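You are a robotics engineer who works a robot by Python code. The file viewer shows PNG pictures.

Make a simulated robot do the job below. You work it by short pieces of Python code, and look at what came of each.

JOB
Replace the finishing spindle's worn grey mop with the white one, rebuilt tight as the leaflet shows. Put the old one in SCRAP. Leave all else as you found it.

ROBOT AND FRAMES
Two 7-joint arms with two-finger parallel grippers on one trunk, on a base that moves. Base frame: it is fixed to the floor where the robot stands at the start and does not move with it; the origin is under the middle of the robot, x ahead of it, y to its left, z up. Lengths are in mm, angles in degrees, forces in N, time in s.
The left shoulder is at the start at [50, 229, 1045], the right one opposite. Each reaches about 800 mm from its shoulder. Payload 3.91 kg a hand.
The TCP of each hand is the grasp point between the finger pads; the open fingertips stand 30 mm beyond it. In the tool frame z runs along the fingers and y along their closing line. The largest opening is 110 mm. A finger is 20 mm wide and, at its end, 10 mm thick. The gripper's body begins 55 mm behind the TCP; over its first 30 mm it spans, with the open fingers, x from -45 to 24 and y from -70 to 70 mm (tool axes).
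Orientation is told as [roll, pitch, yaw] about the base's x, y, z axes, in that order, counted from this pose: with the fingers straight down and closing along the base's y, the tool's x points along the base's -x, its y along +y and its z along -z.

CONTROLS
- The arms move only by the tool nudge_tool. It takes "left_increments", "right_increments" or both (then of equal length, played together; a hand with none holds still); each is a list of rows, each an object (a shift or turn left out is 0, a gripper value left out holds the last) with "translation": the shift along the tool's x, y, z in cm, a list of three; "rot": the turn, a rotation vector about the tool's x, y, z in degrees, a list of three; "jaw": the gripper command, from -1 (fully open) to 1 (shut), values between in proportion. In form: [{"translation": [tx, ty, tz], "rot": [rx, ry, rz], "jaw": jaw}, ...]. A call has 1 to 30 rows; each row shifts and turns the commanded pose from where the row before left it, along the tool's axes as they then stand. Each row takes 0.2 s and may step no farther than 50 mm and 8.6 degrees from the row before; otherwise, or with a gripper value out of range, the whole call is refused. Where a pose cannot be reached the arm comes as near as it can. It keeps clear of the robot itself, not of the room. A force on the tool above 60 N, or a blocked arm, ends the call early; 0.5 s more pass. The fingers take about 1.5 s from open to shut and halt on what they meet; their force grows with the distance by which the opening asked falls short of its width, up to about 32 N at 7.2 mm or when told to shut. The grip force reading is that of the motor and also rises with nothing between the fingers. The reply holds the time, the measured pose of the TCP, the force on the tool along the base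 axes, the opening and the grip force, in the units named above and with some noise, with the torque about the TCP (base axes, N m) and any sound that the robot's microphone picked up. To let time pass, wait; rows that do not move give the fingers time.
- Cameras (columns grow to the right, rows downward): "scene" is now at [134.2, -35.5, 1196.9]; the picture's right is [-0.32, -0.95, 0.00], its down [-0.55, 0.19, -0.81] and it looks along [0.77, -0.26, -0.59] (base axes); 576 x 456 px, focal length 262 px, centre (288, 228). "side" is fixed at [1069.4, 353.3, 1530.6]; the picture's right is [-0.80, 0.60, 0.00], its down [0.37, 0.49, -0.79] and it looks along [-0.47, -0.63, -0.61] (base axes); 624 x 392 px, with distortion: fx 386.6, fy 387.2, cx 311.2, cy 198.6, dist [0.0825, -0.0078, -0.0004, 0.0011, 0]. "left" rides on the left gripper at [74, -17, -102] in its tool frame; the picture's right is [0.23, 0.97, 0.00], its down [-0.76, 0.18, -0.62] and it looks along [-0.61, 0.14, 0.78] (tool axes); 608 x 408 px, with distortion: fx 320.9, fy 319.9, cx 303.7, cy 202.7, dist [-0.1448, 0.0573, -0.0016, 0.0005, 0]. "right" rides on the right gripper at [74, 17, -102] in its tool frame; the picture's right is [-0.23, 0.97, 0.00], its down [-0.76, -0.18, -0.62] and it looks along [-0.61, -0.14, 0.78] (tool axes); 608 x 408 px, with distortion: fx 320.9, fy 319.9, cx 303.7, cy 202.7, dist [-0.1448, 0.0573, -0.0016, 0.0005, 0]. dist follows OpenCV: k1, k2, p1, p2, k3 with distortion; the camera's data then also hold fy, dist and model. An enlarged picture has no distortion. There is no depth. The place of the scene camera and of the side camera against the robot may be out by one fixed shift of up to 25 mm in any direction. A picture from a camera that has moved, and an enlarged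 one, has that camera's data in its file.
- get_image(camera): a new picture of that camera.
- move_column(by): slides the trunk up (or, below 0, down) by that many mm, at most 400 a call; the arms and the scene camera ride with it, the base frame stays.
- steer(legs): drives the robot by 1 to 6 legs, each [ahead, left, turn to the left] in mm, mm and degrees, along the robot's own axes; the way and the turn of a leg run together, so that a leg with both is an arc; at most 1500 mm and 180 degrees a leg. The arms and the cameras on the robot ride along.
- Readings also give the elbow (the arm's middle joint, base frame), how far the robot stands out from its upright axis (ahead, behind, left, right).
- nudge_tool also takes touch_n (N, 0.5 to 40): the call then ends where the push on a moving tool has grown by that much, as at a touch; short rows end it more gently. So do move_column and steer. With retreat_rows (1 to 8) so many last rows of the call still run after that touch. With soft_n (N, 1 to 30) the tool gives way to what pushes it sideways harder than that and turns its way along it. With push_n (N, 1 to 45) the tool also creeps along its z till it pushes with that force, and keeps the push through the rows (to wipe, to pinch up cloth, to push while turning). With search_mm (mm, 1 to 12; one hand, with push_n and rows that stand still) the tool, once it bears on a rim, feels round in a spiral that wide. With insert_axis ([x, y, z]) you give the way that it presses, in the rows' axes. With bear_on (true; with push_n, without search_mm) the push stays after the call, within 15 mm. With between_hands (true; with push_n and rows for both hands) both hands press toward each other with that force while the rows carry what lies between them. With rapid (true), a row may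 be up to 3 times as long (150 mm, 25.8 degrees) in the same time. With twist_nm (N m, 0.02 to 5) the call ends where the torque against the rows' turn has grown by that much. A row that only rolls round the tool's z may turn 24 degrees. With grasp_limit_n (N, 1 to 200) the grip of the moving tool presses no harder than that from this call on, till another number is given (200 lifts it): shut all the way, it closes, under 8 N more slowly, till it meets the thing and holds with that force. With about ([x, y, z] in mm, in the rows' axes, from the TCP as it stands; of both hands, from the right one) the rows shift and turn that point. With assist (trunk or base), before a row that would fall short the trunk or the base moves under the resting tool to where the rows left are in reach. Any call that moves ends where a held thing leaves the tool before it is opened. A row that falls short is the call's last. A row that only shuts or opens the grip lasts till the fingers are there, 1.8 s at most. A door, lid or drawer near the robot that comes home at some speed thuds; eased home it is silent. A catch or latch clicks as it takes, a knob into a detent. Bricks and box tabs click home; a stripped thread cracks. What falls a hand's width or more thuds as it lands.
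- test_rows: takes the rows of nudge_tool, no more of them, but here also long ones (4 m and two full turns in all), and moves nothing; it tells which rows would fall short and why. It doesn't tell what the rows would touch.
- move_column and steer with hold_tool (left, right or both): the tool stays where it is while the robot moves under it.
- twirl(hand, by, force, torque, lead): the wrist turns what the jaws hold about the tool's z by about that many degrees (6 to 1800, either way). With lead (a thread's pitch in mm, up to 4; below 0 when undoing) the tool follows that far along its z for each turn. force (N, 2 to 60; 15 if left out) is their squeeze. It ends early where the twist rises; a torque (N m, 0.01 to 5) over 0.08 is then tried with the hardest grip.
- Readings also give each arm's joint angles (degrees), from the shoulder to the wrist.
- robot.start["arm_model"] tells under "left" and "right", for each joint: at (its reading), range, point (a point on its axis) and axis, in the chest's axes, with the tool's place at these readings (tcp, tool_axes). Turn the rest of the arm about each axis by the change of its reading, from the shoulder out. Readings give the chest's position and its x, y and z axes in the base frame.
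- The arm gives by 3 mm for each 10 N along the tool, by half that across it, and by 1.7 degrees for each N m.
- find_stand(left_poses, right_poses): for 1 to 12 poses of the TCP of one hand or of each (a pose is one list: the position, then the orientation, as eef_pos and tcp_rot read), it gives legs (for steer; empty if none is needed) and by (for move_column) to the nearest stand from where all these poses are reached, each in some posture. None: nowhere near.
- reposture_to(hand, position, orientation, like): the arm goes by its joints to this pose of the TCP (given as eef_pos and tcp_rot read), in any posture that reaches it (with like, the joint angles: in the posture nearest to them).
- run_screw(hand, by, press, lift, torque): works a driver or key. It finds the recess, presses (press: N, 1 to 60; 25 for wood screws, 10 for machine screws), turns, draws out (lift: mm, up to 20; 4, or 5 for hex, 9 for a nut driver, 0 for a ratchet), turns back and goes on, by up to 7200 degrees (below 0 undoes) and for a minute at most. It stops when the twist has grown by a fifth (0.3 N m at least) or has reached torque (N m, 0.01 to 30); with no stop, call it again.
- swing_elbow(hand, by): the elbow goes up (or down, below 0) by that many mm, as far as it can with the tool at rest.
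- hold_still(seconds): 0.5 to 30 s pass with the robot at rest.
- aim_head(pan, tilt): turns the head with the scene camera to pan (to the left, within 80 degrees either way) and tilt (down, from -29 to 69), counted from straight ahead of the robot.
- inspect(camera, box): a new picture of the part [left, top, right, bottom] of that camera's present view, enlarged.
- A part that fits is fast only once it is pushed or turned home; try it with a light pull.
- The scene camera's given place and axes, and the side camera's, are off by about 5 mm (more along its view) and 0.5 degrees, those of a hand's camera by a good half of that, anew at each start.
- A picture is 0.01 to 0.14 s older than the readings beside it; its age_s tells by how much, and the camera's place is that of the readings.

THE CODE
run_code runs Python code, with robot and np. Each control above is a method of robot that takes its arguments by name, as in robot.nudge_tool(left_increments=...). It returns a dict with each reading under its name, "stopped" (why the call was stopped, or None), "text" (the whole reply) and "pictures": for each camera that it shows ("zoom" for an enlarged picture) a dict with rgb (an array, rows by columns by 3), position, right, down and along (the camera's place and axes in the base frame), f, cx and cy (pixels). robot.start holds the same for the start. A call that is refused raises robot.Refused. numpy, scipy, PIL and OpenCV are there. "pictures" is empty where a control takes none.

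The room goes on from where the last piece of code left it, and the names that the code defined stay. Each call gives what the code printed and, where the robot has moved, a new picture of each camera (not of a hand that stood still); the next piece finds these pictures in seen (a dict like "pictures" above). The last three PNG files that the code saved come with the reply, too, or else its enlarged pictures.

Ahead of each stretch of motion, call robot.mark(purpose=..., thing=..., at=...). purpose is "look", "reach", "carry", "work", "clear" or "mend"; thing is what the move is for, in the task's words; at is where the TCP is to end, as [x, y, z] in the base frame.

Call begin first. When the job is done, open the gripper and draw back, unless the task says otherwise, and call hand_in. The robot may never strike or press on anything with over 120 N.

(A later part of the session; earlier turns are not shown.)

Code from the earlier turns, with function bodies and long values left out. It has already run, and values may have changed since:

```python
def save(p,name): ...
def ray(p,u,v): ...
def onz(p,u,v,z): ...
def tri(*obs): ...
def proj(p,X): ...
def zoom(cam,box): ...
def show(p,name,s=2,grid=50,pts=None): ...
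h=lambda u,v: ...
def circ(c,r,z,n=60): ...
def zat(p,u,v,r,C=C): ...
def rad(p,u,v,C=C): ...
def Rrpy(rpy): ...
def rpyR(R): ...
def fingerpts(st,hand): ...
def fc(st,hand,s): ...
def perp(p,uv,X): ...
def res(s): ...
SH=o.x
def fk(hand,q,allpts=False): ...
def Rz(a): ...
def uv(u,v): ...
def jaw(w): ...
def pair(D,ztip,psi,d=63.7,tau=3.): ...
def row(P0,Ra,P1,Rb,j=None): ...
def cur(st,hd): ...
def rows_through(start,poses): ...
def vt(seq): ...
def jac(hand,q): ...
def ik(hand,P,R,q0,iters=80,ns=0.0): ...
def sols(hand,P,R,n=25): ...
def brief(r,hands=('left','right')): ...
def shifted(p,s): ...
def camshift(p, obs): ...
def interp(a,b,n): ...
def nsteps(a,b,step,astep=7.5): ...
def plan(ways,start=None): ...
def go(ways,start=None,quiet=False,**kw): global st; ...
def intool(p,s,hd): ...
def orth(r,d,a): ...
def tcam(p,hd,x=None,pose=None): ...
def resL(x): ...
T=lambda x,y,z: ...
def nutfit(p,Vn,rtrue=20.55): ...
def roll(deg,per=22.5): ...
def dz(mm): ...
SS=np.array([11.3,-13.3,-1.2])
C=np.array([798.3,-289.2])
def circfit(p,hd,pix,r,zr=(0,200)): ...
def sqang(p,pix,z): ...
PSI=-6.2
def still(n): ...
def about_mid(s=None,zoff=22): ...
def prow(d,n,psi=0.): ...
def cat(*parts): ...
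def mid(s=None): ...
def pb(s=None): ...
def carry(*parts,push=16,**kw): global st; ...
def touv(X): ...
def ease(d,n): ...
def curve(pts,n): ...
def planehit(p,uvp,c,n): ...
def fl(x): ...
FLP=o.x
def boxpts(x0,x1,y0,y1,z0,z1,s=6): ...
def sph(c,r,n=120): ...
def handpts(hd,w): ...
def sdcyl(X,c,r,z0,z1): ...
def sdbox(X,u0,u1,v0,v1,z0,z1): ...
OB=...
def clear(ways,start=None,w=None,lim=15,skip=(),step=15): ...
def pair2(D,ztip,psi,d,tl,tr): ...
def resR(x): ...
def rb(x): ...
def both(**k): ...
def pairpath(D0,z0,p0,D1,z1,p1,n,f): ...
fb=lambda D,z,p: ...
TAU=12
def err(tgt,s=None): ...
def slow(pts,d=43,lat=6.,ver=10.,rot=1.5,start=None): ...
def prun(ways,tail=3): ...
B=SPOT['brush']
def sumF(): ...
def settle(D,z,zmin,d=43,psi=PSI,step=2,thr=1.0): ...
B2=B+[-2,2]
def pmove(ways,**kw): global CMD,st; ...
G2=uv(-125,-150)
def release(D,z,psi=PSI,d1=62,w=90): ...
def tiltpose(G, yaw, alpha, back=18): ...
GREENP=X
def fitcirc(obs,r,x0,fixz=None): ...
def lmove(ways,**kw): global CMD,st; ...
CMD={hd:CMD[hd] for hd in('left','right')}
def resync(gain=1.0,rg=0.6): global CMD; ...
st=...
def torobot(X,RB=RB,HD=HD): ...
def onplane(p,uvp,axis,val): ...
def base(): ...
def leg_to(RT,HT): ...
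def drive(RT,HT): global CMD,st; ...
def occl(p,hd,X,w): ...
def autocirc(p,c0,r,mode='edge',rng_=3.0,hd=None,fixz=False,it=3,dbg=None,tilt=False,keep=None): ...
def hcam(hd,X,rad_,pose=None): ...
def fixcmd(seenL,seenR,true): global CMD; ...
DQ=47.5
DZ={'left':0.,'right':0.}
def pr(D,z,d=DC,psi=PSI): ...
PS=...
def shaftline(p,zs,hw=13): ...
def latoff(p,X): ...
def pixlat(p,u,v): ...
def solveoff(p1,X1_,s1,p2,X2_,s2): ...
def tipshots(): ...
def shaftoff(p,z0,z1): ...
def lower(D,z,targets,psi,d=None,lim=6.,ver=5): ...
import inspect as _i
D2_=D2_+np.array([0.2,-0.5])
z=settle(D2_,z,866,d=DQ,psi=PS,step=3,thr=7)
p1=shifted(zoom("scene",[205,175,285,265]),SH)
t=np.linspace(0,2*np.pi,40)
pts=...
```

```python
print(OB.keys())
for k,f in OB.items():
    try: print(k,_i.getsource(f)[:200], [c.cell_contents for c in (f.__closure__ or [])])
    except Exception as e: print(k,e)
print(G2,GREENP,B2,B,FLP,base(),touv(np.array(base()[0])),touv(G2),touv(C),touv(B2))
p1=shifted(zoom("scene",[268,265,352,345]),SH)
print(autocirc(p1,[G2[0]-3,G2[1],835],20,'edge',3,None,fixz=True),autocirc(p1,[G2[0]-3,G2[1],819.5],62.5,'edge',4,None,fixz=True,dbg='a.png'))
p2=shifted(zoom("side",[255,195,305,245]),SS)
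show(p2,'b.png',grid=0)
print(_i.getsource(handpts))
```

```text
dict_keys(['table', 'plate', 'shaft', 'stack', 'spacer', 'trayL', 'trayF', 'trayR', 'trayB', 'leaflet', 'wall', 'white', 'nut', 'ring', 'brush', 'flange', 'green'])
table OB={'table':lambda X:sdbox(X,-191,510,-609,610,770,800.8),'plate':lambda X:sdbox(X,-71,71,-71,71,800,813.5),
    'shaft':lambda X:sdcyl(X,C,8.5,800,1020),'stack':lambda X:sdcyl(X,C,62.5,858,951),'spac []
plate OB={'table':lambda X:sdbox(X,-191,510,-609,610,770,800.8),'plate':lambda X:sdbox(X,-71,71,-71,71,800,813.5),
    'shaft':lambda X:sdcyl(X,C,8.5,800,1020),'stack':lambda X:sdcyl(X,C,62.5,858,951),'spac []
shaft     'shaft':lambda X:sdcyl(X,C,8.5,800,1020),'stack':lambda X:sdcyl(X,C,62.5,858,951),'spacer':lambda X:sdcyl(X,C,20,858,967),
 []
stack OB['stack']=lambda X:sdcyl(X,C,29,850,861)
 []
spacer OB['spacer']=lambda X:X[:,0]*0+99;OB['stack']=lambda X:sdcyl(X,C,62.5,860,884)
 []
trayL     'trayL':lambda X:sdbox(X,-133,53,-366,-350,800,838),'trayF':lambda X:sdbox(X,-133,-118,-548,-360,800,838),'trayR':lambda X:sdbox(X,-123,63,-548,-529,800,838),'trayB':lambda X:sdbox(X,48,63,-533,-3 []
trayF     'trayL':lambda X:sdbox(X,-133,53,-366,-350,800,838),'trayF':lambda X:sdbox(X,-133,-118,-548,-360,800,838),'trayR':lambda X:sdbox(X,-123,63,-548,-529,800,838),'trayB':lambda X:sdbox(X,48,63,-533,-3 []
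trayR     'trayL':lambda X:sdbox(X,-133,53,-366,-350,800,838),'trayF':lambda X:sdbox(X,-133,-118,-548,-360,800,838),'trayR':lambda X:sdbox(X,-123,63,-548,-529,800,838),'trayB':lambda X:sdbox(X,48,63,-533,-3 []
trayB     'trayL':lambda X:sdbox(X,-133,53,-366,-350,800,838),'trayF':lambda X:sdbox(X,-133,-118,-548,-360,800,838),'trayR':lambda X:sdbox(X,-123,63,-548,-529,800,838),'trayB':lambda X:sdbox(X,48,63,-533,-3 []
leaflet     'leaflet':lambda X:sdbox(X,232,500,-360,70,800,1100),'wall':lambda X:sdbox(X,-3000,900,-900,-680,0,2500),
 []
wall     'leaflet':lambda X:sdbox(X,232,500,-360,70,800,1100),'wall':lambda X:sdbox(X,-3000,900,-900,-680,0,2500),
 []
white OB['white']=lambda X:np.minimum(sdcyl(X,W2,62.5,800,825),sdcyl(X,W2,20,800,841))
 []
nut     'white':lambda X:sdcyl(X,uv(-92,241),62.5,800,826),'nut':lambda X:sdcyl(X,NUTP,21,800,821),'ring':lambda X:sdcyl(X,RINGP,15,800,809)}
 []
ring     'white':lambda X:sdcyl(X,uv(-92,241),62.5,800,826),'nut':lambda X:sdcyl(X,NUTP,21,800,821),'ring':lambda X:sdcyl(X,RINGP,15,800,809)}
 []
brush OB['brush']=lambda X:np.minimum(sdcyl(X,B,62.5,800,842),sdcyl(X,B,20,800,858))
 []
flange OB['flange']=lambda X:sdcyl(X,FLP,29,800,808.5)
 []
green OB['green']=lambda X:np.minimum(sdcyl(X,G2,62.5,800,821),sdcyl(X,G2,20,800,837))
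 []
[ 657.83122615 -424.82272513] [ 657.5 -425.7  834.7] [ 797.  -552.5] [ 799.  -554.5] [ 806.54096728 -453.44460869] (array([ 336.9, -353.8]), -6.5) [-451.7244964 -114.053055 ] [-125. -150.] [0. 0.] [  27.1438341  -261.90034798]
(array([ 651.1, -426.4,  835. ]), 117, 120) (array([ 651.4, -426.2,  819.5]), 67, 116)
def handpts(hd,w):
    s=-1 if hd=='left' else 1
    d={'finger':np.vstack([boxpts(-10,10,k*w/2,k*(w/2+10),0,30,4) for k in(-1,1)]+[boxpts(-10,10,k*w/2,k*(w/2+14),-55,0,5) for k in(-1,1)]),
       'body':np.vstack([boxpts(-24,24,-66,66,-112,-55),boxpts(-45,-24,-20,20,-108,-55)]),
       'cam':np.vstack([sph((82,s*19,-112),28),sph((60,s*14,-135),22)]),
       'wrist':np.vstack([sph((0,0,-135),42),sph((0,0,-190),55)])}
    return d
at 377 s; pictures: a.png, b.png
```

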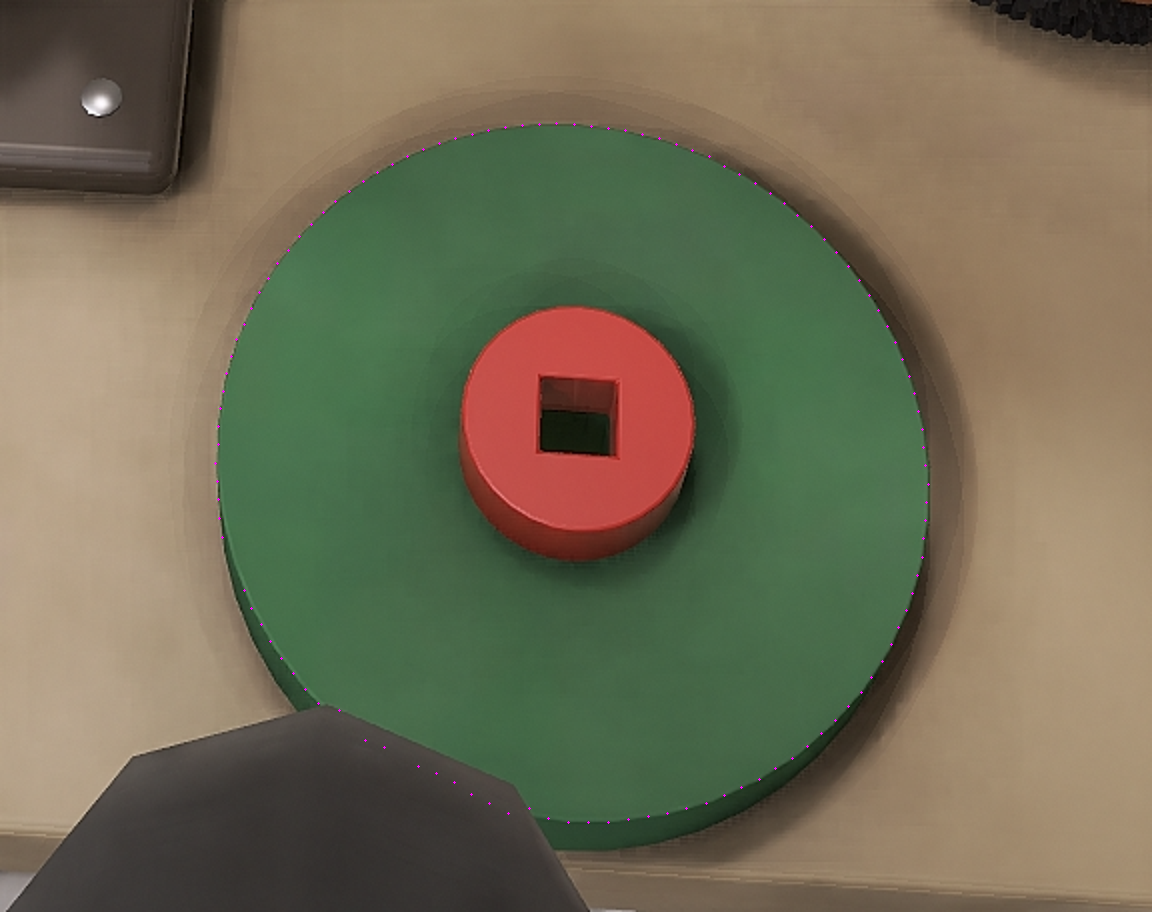

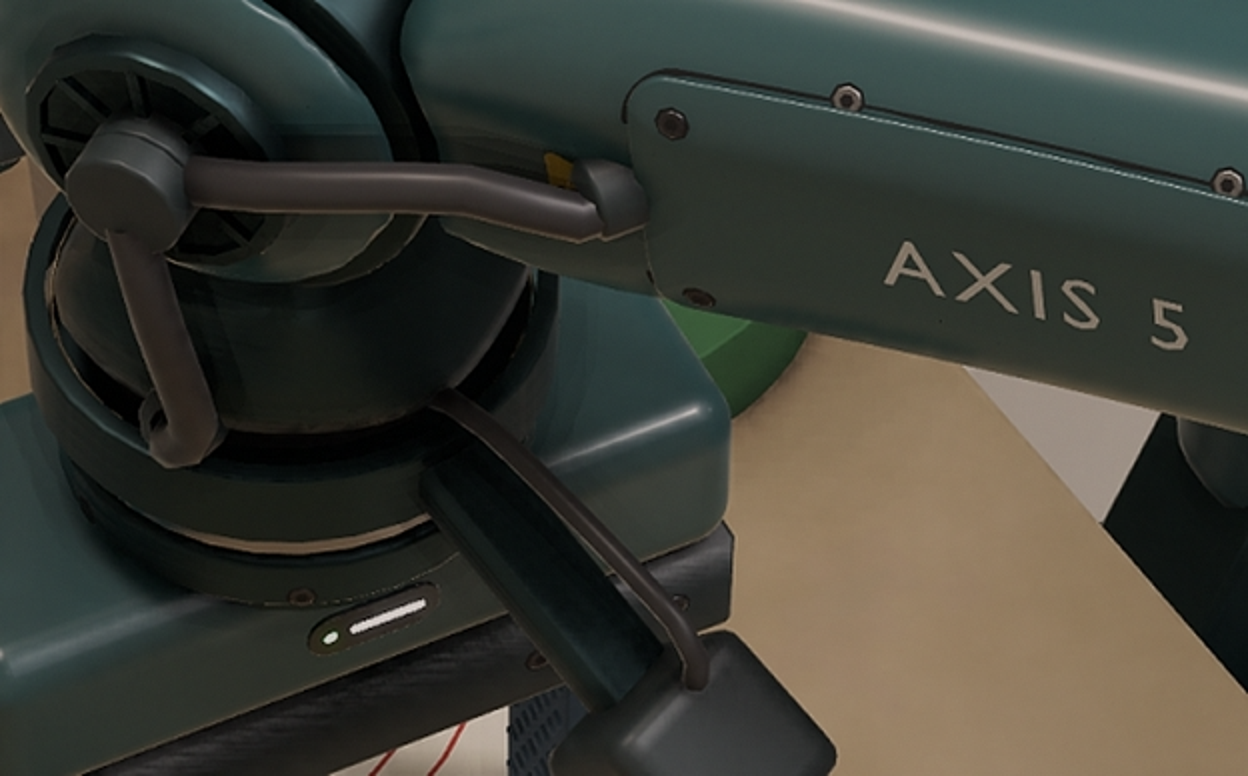

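```python
print(sqang(p1,[(538,375),(620,379),(619,459),(536,454)],835))
def release2(D,z,psi,d1=66,w=76,up=34):
    pmove([{**pr(D,z+2,58,psi),'n':4},{**pr(D,z+3,62.5,psi),'n':1,'w':{'left':w,'right':w}},{**pr(D,z+4,d1,psi),'n':1},{**pr(D,z+up,d1+1,psi),'n':2}])
OB['white']=lambda X:X[:,0]*0+99
OB['stack']=lambda X:sdcyl(X,C,62.5,860,884)
OB['spacer']=lambda X:sdcyl(X,C,20,860,900)
G2=np.array([657.2,-425.6])
def togreen(): 
    return [{**pr(uv(-70,-3),915,67,PSI),'n':2,'w':{'left':70,'right':70}},{**pr(uv(-118,-45),912,67,PSI),'n':2},{**pr(uv(-126,-125),880,67,PSI),'n':3},{**pr(G2,845,67,PSI),'n':2},{**pr(G2,845,67,PSI),'n':1}]
s0=pr(C,903,67,PS)
print(clear(togreen(),s0,70,lim=20))
t=robot.test_rows(**plan([pr(G2,807,62,PSI)]));print(t['text'][:600])
```

```text
(array([ 650.9, -426.4,  835. ]), -6.3, np.float64(14.2))
{('left', 'finger', 'stack'): (17.9, 2)}
every row is in reach
at 377 s; pictures: scene, side
```

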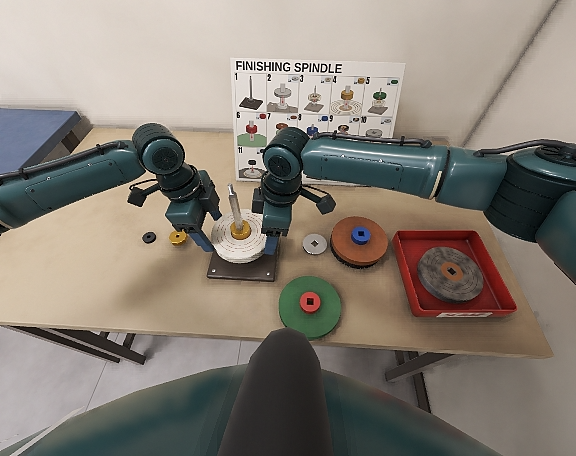

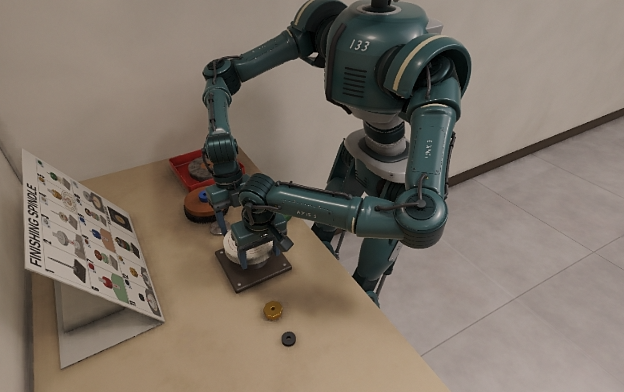

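```python
robot.mark(purpose="clear",thing="white mop",at=[798.3,-289.2,932])
release2(D2_,z,PS,66,80,38)
if not st['stopped']:
    err(CMD);resync(1.0,0.8)
    robot.mark(purpose="reach",thing="green disc",at=[G2[0],G2[1],836])
    pmove(togreen())
    err(CMD)
p1=shifted(zoom("scene",[255,235,365,345]),SH)
p2=shifted(zoom("side",[235,175,315,255]),SS)
```

```text
t 379.1 None mid [ 798.9 -289.2  931.6] sep 147.2 psi -6.3 dz -1.5 sumF [-0.4 -0.5 -0.2] Fl [ 0.1 -0.4  0.4] Fr [-0.5 -0.1 -0.6] rot [0.3, -11.8, -96.1] [0.0, -11.9, 84.3] M [-0.03, -0.02, 0.02] [-0.02, 0.03, -0.01] out [507.0, 295.0, 519.0, 333.0] chest z 1220.6 {}
   w 80.1 80.4 el [629.2, 64.0, 1115.8] [650.1, -671.1, 1145.3]
  err left [ 6.8  1.8 -2.5] [ 0.2 -0.3 -0.5]
  err right [ 4.7  1.3 -1. ] [-0.1  0.  -0.2]
t 381.6 None mid [ 656.1 -425.2  875.2] sep 146.3 psi -6.8 dz 5.1 sumF [-0.1 -0.5  0.5] Fl [0.1 0.3 0.3] Fr [-0.2 -0.8  0.2] rot [-0.3, -12.2, -96.0] [-0.2, -12.1, 83.8] M [-0.02, 0.02, 0.0] [0.03, -0.02, 0.0] out [381.0, 295.0, 434.0, 496.0] chest z 1220.3 {}
   w 70.0 70.2 el [644.8, -15.7, 1044.5] [554.5, -813.6, 1130.5]
  err left [-0.3  0.2  3.5] [-0.2  0.3  0.1]
  err right [-1.9  0.6 -1.6] [ 0.1 -0.2 -0. ]
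at 382 s; pictures: scene, right, left, side, 357_zoom.png, 358_zoom.png
```

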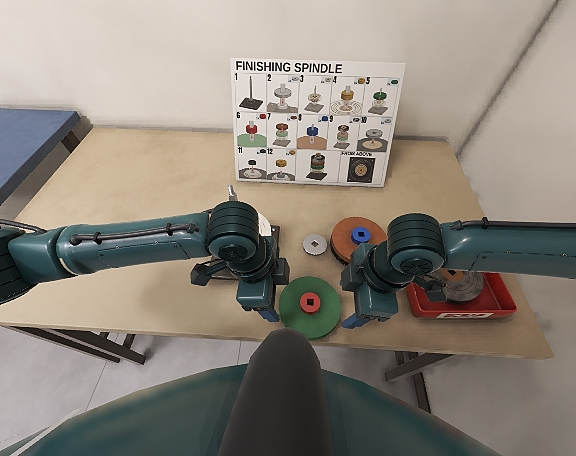

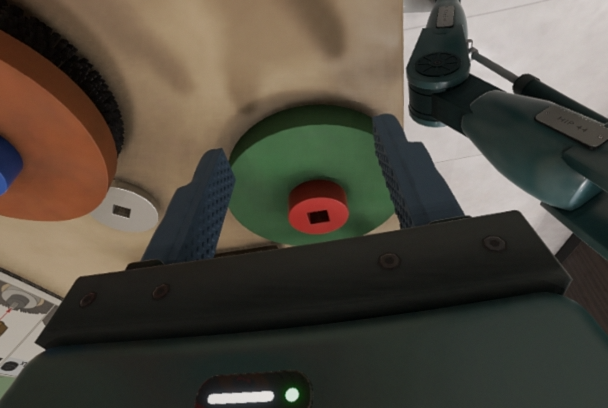

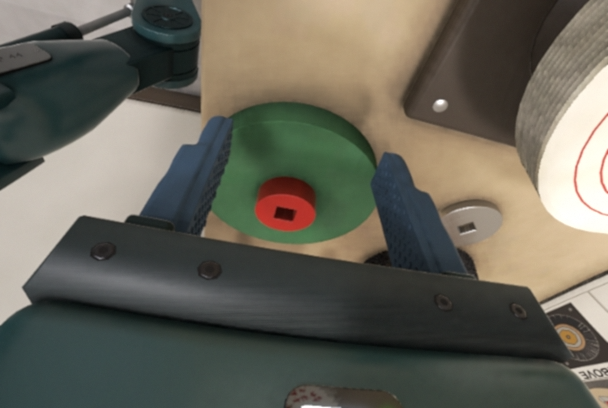

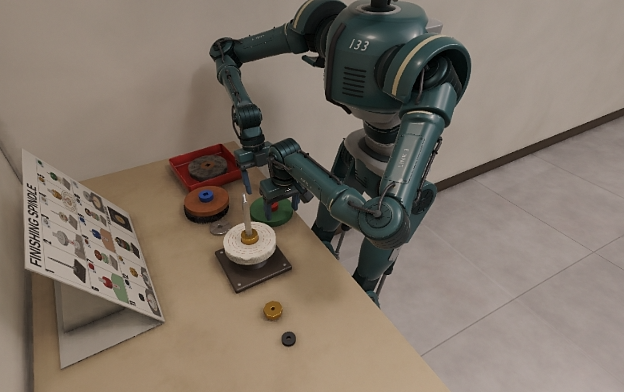

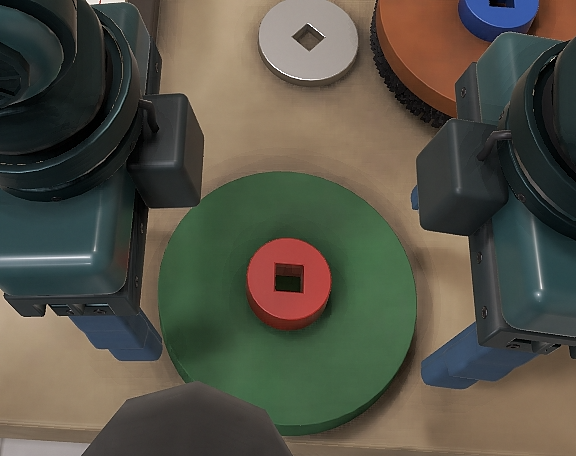

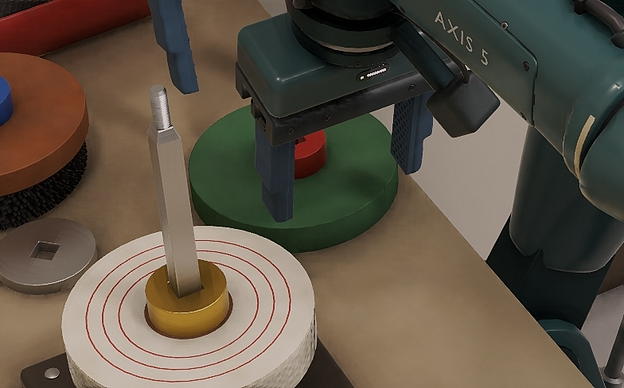

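```python
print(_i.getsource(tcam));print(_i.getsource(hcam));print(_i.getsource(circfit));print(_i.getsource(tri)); print(DZ,TAU)
pl=tcam(zoom("left",[195,90,395,255]),'left');prr=tcam(zoom("right",[215,90,415,255]),'right')
for hd,p in(('left',pl),('right',prr)):
    print(hd,autocirc(p,[G2[0],G2[1],835],20,'edge',4,None,fixz=True),autocirc(p,[G2[0],G2[1],835],20,'edge',4,None,dbg=hd+'.png'),autocirc(p,[G2[0],G2[1],819.5],62.5,'edge',4,hd))
```

```text
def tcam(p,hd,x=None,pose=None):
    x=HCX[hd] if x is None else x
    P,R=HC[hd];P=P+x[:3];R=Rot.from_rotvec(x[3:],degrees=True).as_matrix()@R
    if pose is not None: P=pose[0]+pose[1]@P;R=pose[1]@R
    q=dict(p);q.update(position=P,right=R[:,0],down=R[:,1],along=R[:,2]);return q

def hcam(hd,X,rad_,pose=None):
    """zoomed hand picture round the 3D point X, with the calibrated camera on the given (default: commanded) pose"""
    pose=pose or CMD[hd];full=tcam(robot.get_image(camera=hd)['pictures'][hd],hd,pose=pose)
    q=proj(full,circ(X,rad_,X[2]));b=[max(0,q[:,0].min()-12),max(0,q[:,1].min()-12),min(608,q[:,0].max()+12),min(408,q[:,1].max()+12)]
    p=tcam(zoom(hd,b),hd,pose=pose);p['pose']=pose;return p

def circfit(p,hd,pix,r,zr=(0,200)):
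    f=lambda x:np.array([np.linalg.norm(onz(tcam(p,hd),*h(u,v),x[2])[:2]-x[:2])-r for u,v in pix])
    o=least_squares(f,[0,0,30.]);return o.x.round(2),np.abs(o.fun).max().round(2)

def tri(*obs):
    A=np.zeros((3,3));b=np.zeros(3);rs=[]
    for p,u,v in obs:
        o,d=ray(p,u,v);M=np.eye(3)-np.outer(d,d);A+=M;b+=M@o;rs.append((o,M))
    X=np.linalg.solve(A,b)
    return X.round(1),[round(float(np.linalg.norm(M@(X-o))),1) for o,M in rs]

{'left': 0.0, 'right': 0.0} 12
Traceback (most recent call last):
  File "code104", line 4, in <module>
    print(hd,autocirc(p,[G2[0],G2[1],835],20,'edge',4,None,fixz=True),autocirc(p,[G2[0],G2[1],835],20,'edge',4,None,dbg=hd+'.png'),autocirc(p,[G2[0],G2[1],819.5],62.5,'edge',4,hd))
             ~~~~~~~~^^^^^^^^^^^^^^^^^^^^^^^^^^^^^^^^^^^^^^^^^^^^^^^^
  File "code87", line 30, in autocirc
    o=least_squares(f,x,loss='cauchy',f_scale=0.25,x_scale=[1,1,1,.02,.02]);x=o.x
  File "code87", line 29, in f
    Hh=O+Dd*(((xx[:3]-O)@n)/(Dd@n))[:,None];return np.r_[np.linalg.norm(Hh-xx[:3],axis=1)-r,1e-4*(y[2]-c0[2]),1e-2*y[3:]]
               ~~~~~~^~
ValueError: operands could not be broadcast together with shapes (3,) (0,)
at 382 s; pictures: 360_zoom.png, 361_zoom.png
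```

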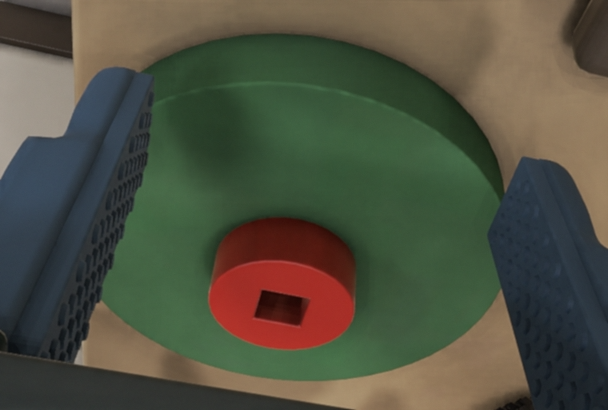

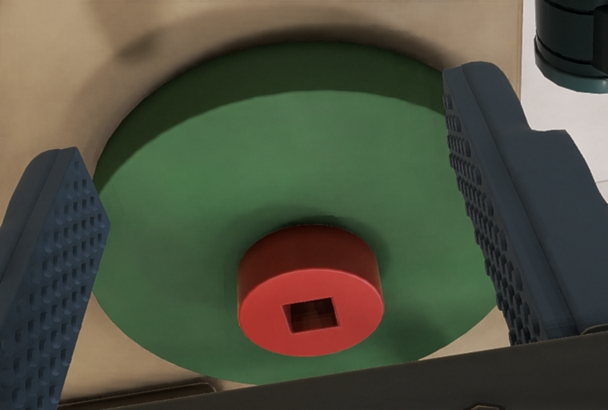

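```python
R_={}
for hd in('left','right'):
    p=hcam(hd,np.r_[G2,820],66);R_[hd]=p
    print(hd,autocirc(p,[G2[0],G2[1],835],20,'edge',5,None,fixz=True),autocirc(p,[G2[0],G2[1],835],20,'edge',5,None,dbg=hd+'.png'),autocirc(p,[G2[0],G2[1],819.5],62.5,'edge',5,hd))
    p=hcam(hd,np.r_[G2,835],28)
    print(hd,autocirc(p,[G2[0],G2[1],835],20,'edge',5,None,fixz=True),autocirc(p,[G2[0],G2[1],835],20,'edge',5,None,dbg=hd+'.png'))
```

```text
left (array([ 657.6, -420.3,  835. ]), 49, 119) (array([ 657.9, -427.9,  829.9]), 112, 119) (array([ 657.9, -426.6,  815.3]), 25, 29)
left (array([ 658.2, -420.3,  835. ]), 52, 110) (array([ 658. , -428.1,  829.8]), 105, 119)
right (array([ 660.2, -424.3,  835. ]), 117, 120) (array([ 660.6, -422.7,  833.8]), 116, 120) (array([ 660.5, -424.2,  818.7]), 25, 25)
right (array([ 660.2, -424.4,  835. ]), 87, 119) (array([ 660.7, -422.1,  833.4]), 110, 120)
at 382 s; pictures: left.png, right.png
```

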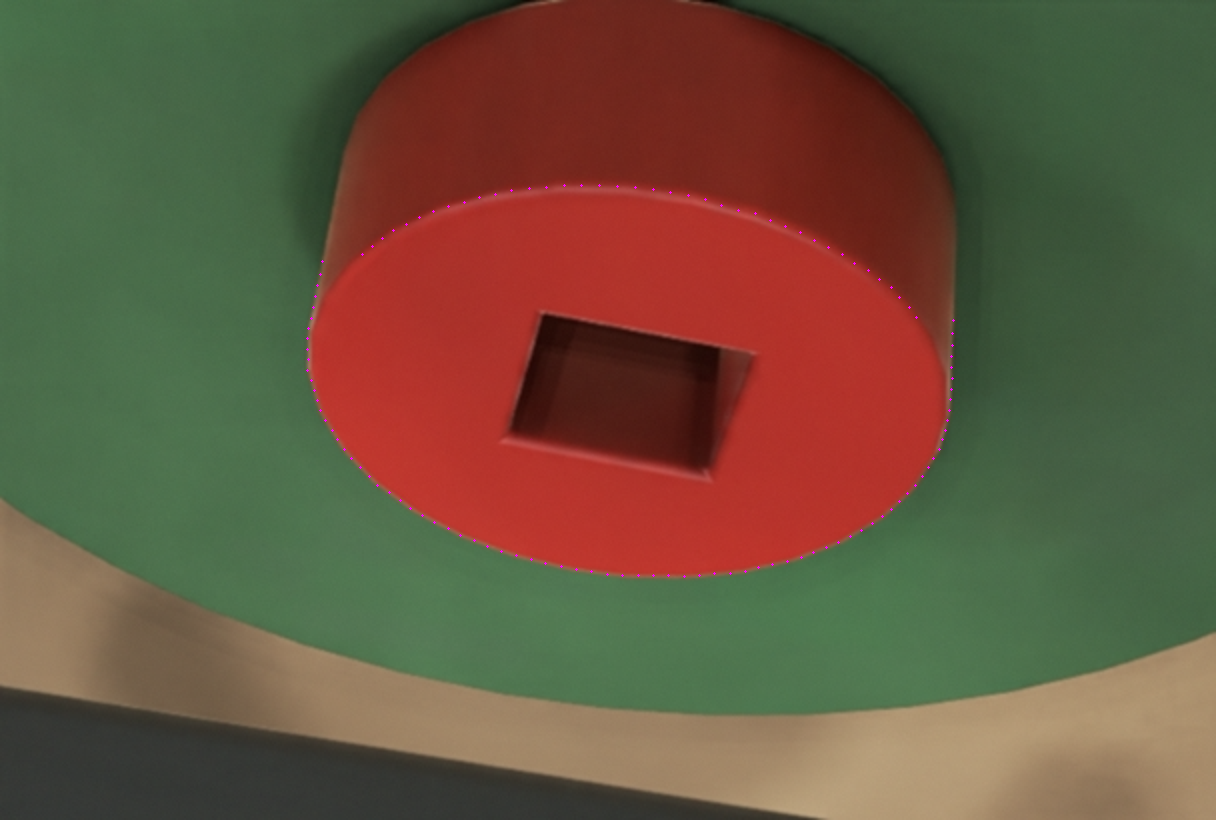

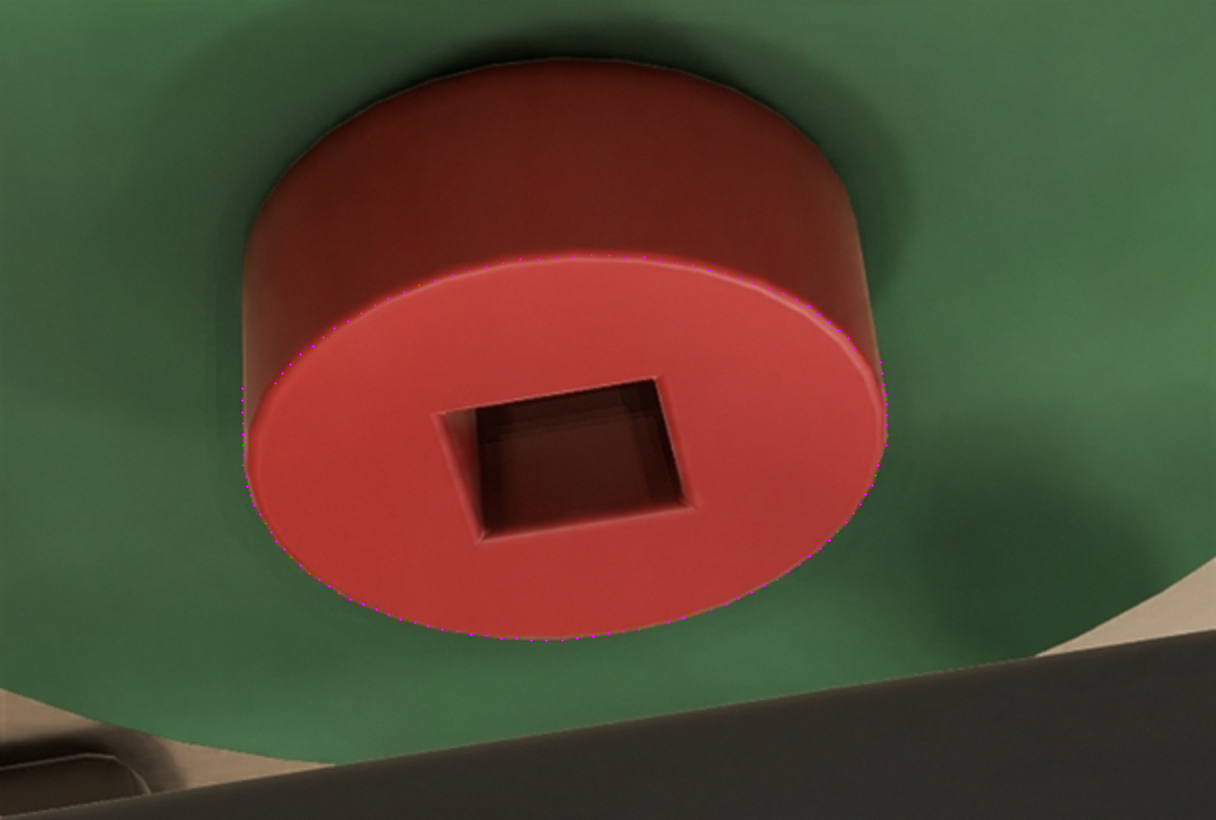

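```python
fixcmd(np.array([657.8,-426.8,831]),np.array([660.1,-424.3,835]),[G2[0],G2[1],835])
PG=-6.3
robot.mark(purpose="reach",thing="green disc",at=[G2[0],G2[1],836])
pmove([{**pr(G2,828,67,PG),'n':1},{**pr(G2,807,66.5,PG),'n':3},{**pr(G2,807,62,PG),'n':2},{**pr(G2,807,54,PG),'n':3},{**pr(G2,807,54,PG),'n':2}])
err(CMD)
p1=shifted(zoom("scene",[255,245,365,345]),SH)
p2=shifted(zoom("side",[235,175,315,255]),SS)
```

```text
t 383.8 None mid [ 658.  -427.2  835.1] sep 132.6 psi -6.4 dz -3.2 sumF [-3.   0.8 12.2] Fl [ 1.49 18.46  4.88] Fr [ -4.49 -17.63   7.3 ] rot [-0.1, -10.6, -96.5] [0.2, -10.6, 83.6] M [0.46, 0.01, 0.29] [-0.37, 0.02, -0.03] out [383.0, 295.0, 418.0, 482.0] chest z 1220.9 {}
   w 69.9 70.2 el [634.6, -28.3, 1032.2] [561.3, -802.1, 1116.1]
  err left [ 1.3  4.4 -2.8] [ 1.4 -0.1  0.7]
  err right [-0.3 -7.6  0.4] [-1.4  0.3 -1.1]
at 384 s; pictures: scene, right, left, side, 372_zoom.png, 373_zoom.png
```

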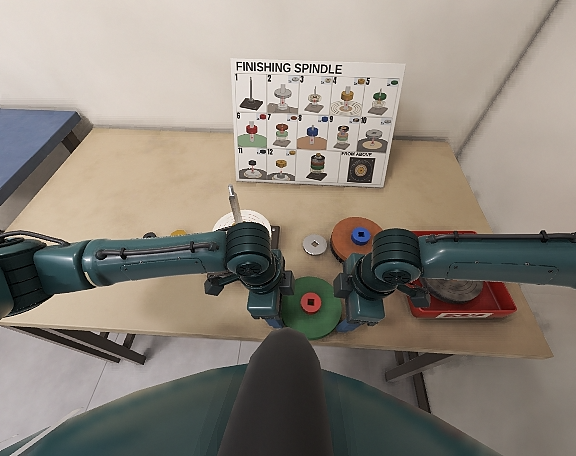

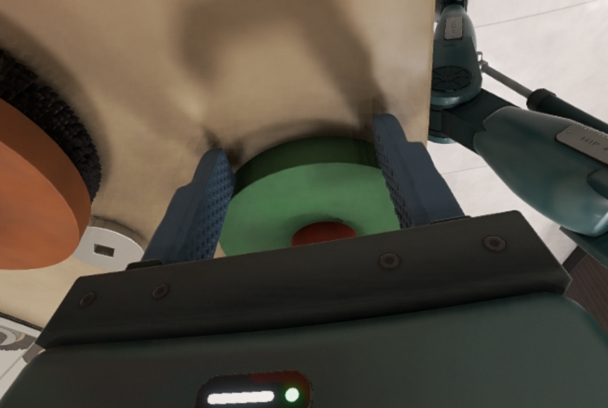

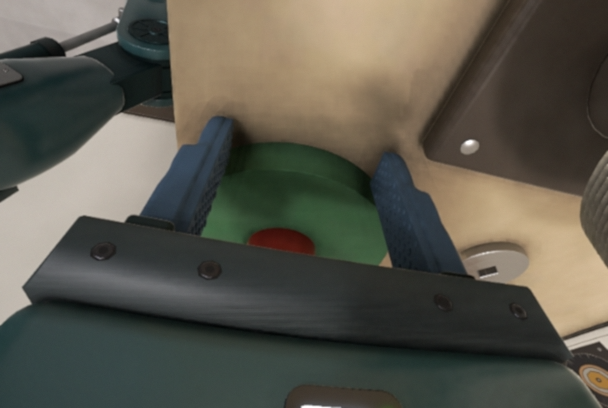

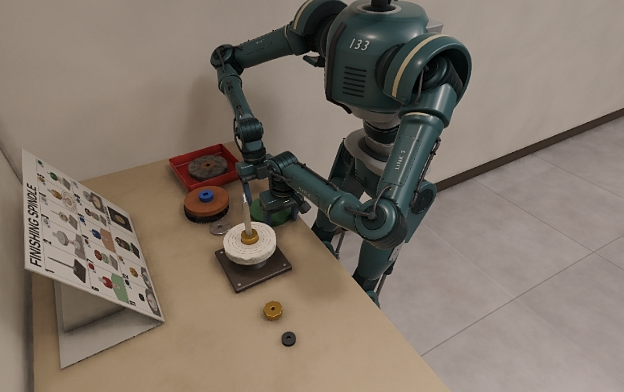

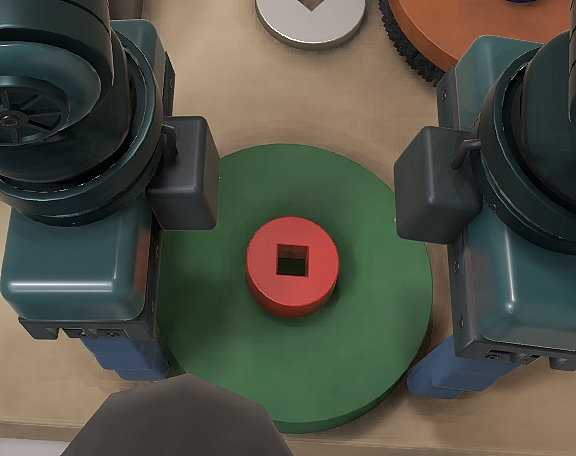

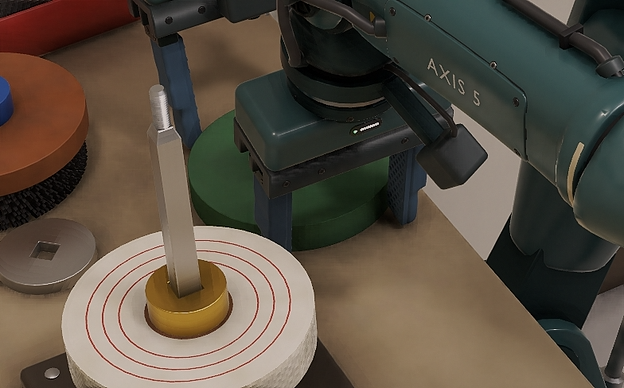

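```python
TOE={'left':-1.2,'right':1.9}
robot.mark(purpose="carry",thing="green disc",at=[C[0],C[1],935])
pmove([{**pr(G2,808.5,DQ,PG),'n':3},{**pr(G2,812,DQ,PG),'n':1},{**pr(G2,824,DQ,PG),'n':2},{**pr(G2,824,DQ,PG),'n':3}])
p1=shifted(zoom("scene",[255,245,365,345]),SH)
p2=shifted(zoom("side",[235,175,315,255]),SS)
```

```text
t 385.7 None mid [ 659.2 -427.6  849.2] sep 132.2 psi -5.8 dz -2.9 sumF [-0.2 -0.5 -1.4] Fl [ 2.45 29.89 -2.2 ] Fr [ -2.66 -30.43   0.82] rot [-0.2, -9.0, -96.1] [0.0, -8.9, 84.1] M [0.88, -0.14, 0.37] [-0.83, 0.12, -0.44] out [384.0, 295.0, 413.0, 479.0] chest z 1219.0 {}
   w 70.0 70.2 el [646.7, -32.6, 1035.5] [568.2, -797.2, 1119.9]
at 386 s; pictures: scene, right, left, side, 377_zoom.png, 378_zoom.png
```

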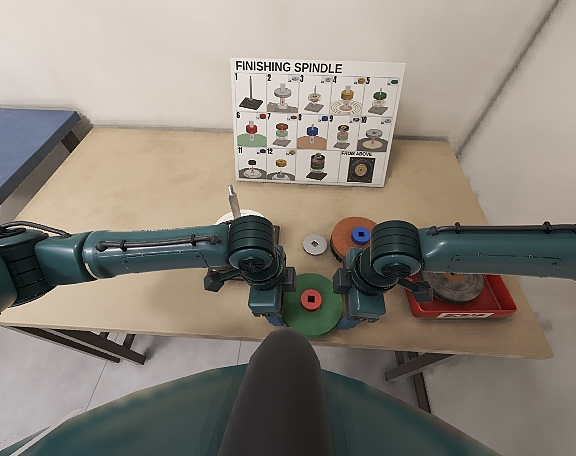

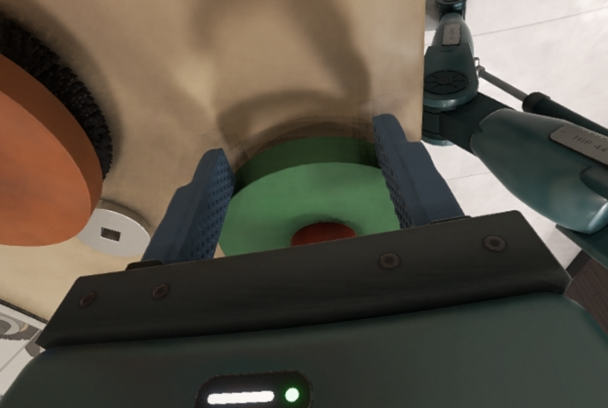

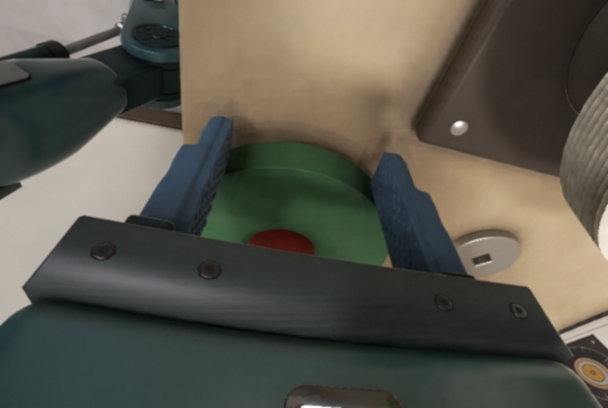

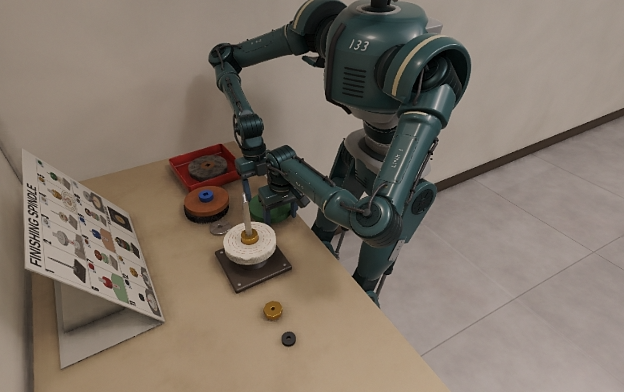

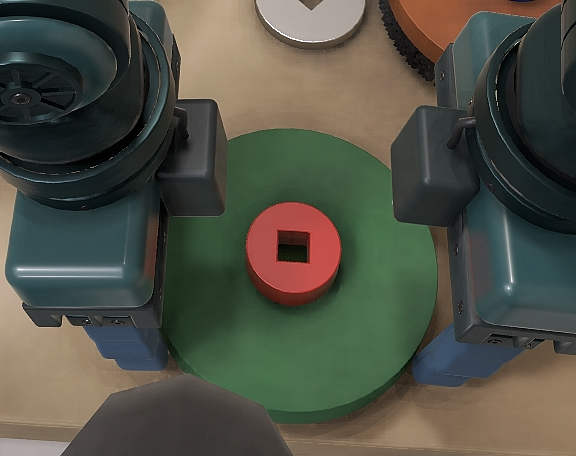

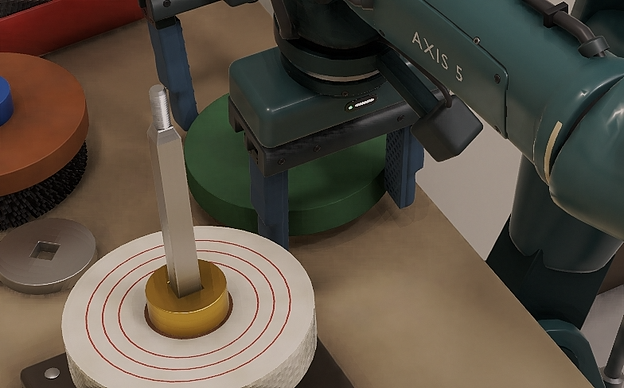

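```python
TOE={'left':-0.7,'right':1.2}
PS=-5.9
Dg=C+np.array([-1.0,0.5])
ways=slow([(G2,824,PG),(G2+[4,3],900,PG),(uv(-108,-128),1000,PG),(uv(-92,-108),1032,PG)],d=DQ,lat=6,ver=12)
print(clear(ways,None,70,lim=25,skip=('green',)))
ok=prun(ways,tail=2)
p1,p2=tipshots()
```

```text
{('left', 'finger', 'table'): (21.2, 0), ('left', 'finger', 'plate'): (20.5, 0), ('right', 'finger', 'table'): (22.8, 0)}
t 390.6 None mid [ 697.8 -387.8 1057.2] sep 132.6 psi -5.9 dz -0.7 sumF [ 0.1  0.3 -1. ] Fl [ 4.23 38.58 -0.1 ] Fr [ -4.11 -38.31  -0.92] rot [-0.3, -8.9, -96.3] [0.1, -8.8, 83.8] M [1.1, -0.13, 0.17] [-1.1, 0.15, -0.19] out [418.0, 295.0, 447.0, 442.0] chest z 1219.5 {}
   w 69.9 70.3 el [689.5, -12.8, 1141.2] [610.8, -773.2, 1222.1]
at 391 s; pictures: scene, right, left, side, 382_zoom.png, 383_zoom.png
```

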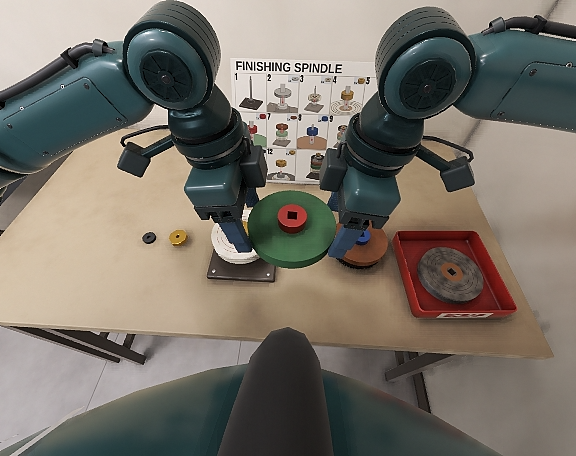

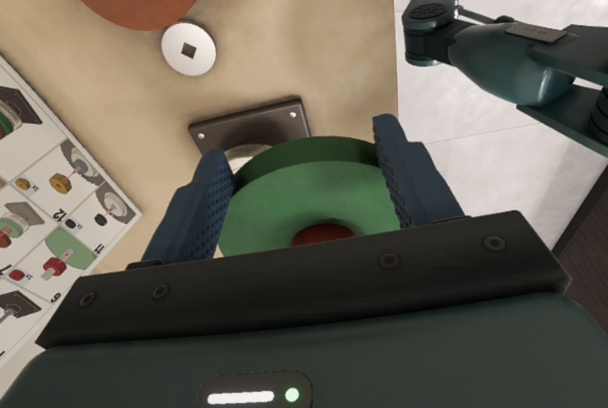

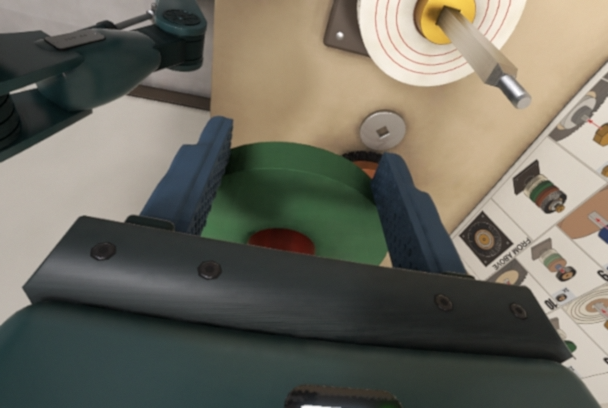

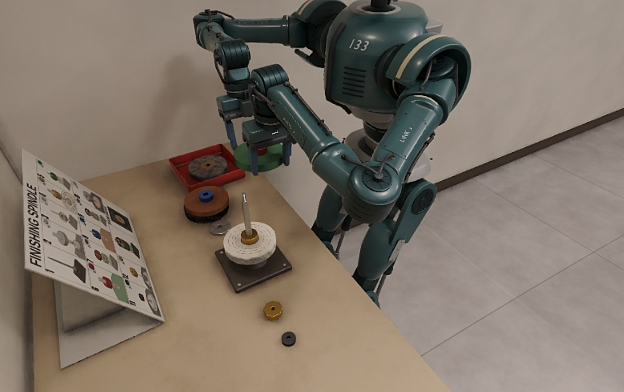

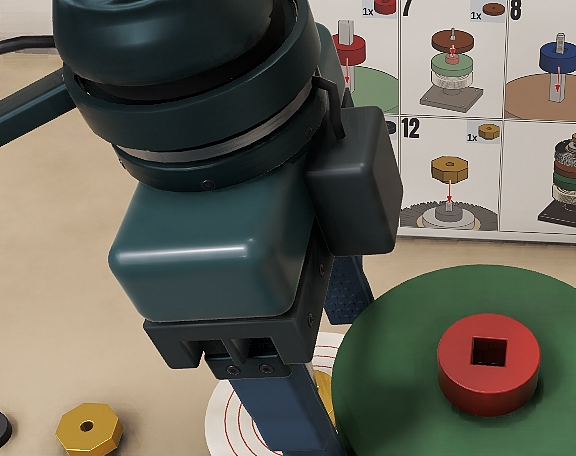

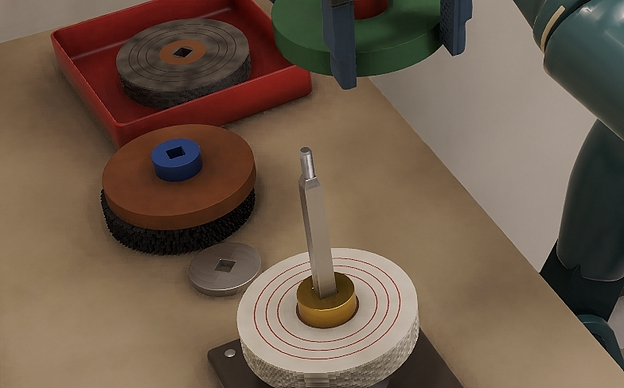

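```python
Dg=np.array([796.8,-289.0])
ok=prun(slow([(uv(-92,-108),1032,PG),(uv(-70,-82),1042,PG),(Dg+[-10,-10],1042,PS),(Dg,1040,PS)],d=48,lat=7,ver=10),tail=3)
z=1040
p1,p2=tipshots()
```

```text
t 395.7 None mid [ 800.8 -289.7 1065.2] sep 130.2 psi -5.4 dz 0.4 sumF [ 0.4 -0.5 -1.5] Fl [ 5.32 30.84 -0.76] Fr [ -4.89 -31.3   -0.73] rot [-0.1, -9.5, -95.2] [0.2, -9.2, 84.8] M [0.86, -0.09, 0.23] [-0.87, 0.15, 0.12] out [511.0, 295.0, 508.0, 319.0] chest z 1221.5 {}
   w 70.1 70.4 el [661.6, 49.7, 1154.5] [664.7, -656.6, 1227.2]
at 396 s; pictures: scene, right, left, side, 387_zoom.png, 388_zoom.png
```

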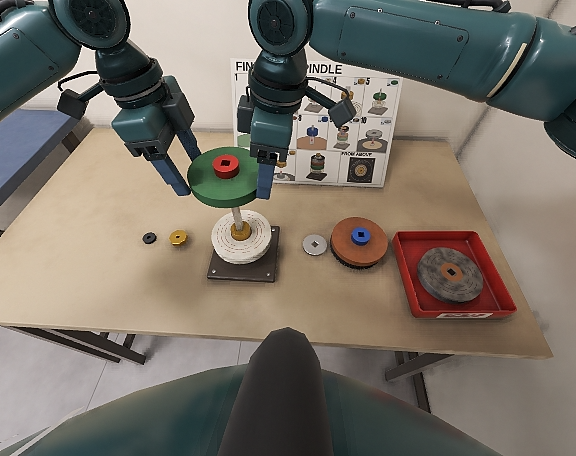

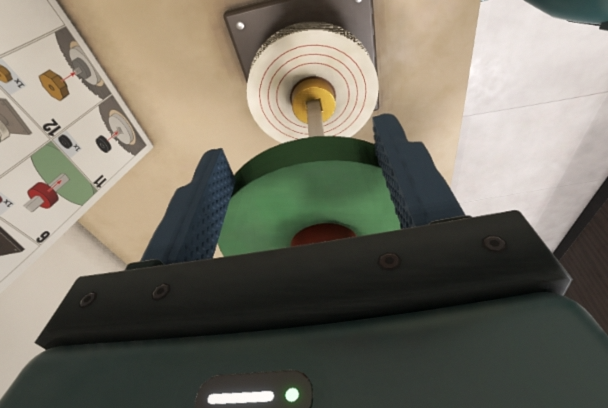

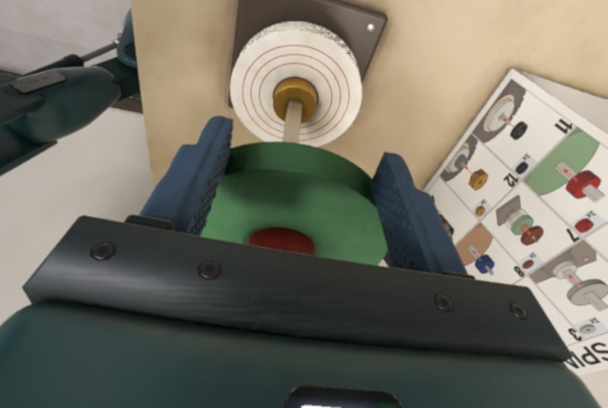

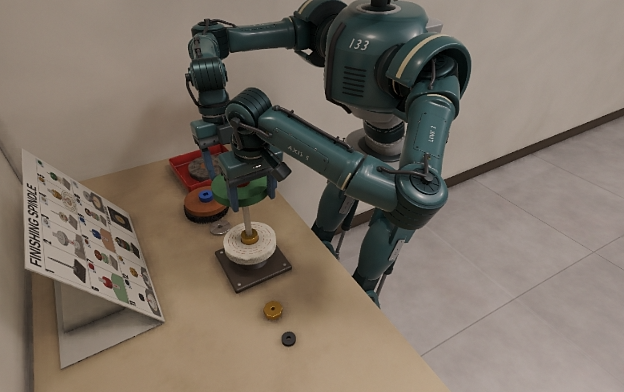

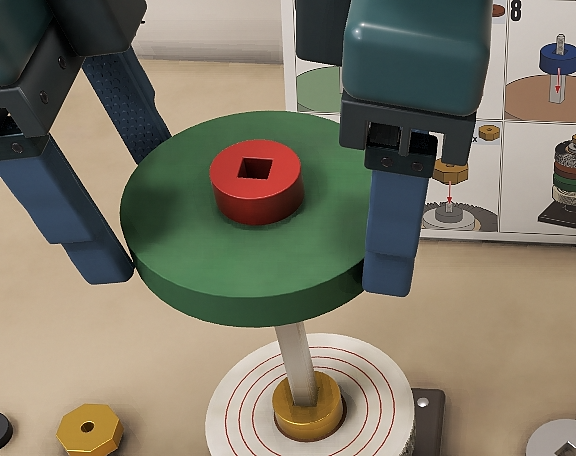

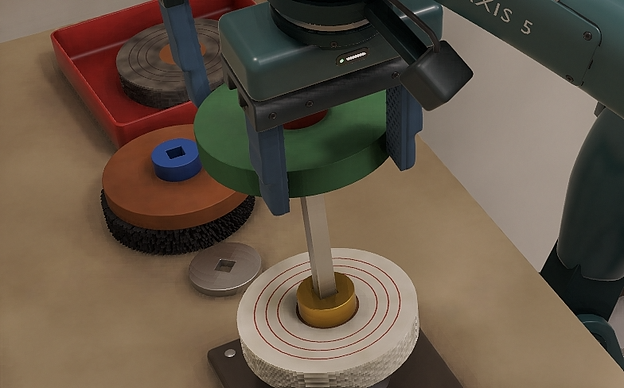

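```python
c1,_,_=r=autocirc(p1,[795,-289.5,1066],20,'edge',5,None,dbg='a.png');print(r)
print(autocirc(p1,[795,-289.5,1066],20,'edge',5,None,fixz=True))
print(autocirc(p1,[795,-289.5,1050],62.5,'edge',4,None,fixz=True))
r=autocirc(p2,[800,-289.5,1031],62.5,'edge',4,None,fixz=True,dbg='b.png',keep=lambda U:U@np.array([0.39,0.92,0])>0.1);print(r)
print(shaftoff(p1,925,960),shaftoff(p2,925,975))
```

```text
(array([ 793.3, -291.7, 1070.2]), 81, 120)
(array([ 798.3, -290.6, 1066. ]), 76, 120)
(array([ 797.2, -292.2, 1050. ]), 38, 94)
(array([ 800.4, -292. , 1031. ]), 33, 53)
(array([-0.93003425,  0.00186987]), 21) (array([ 0.25248893, -0.00413003]), 23)
at 396 s; pictures: a.png, b.png
```

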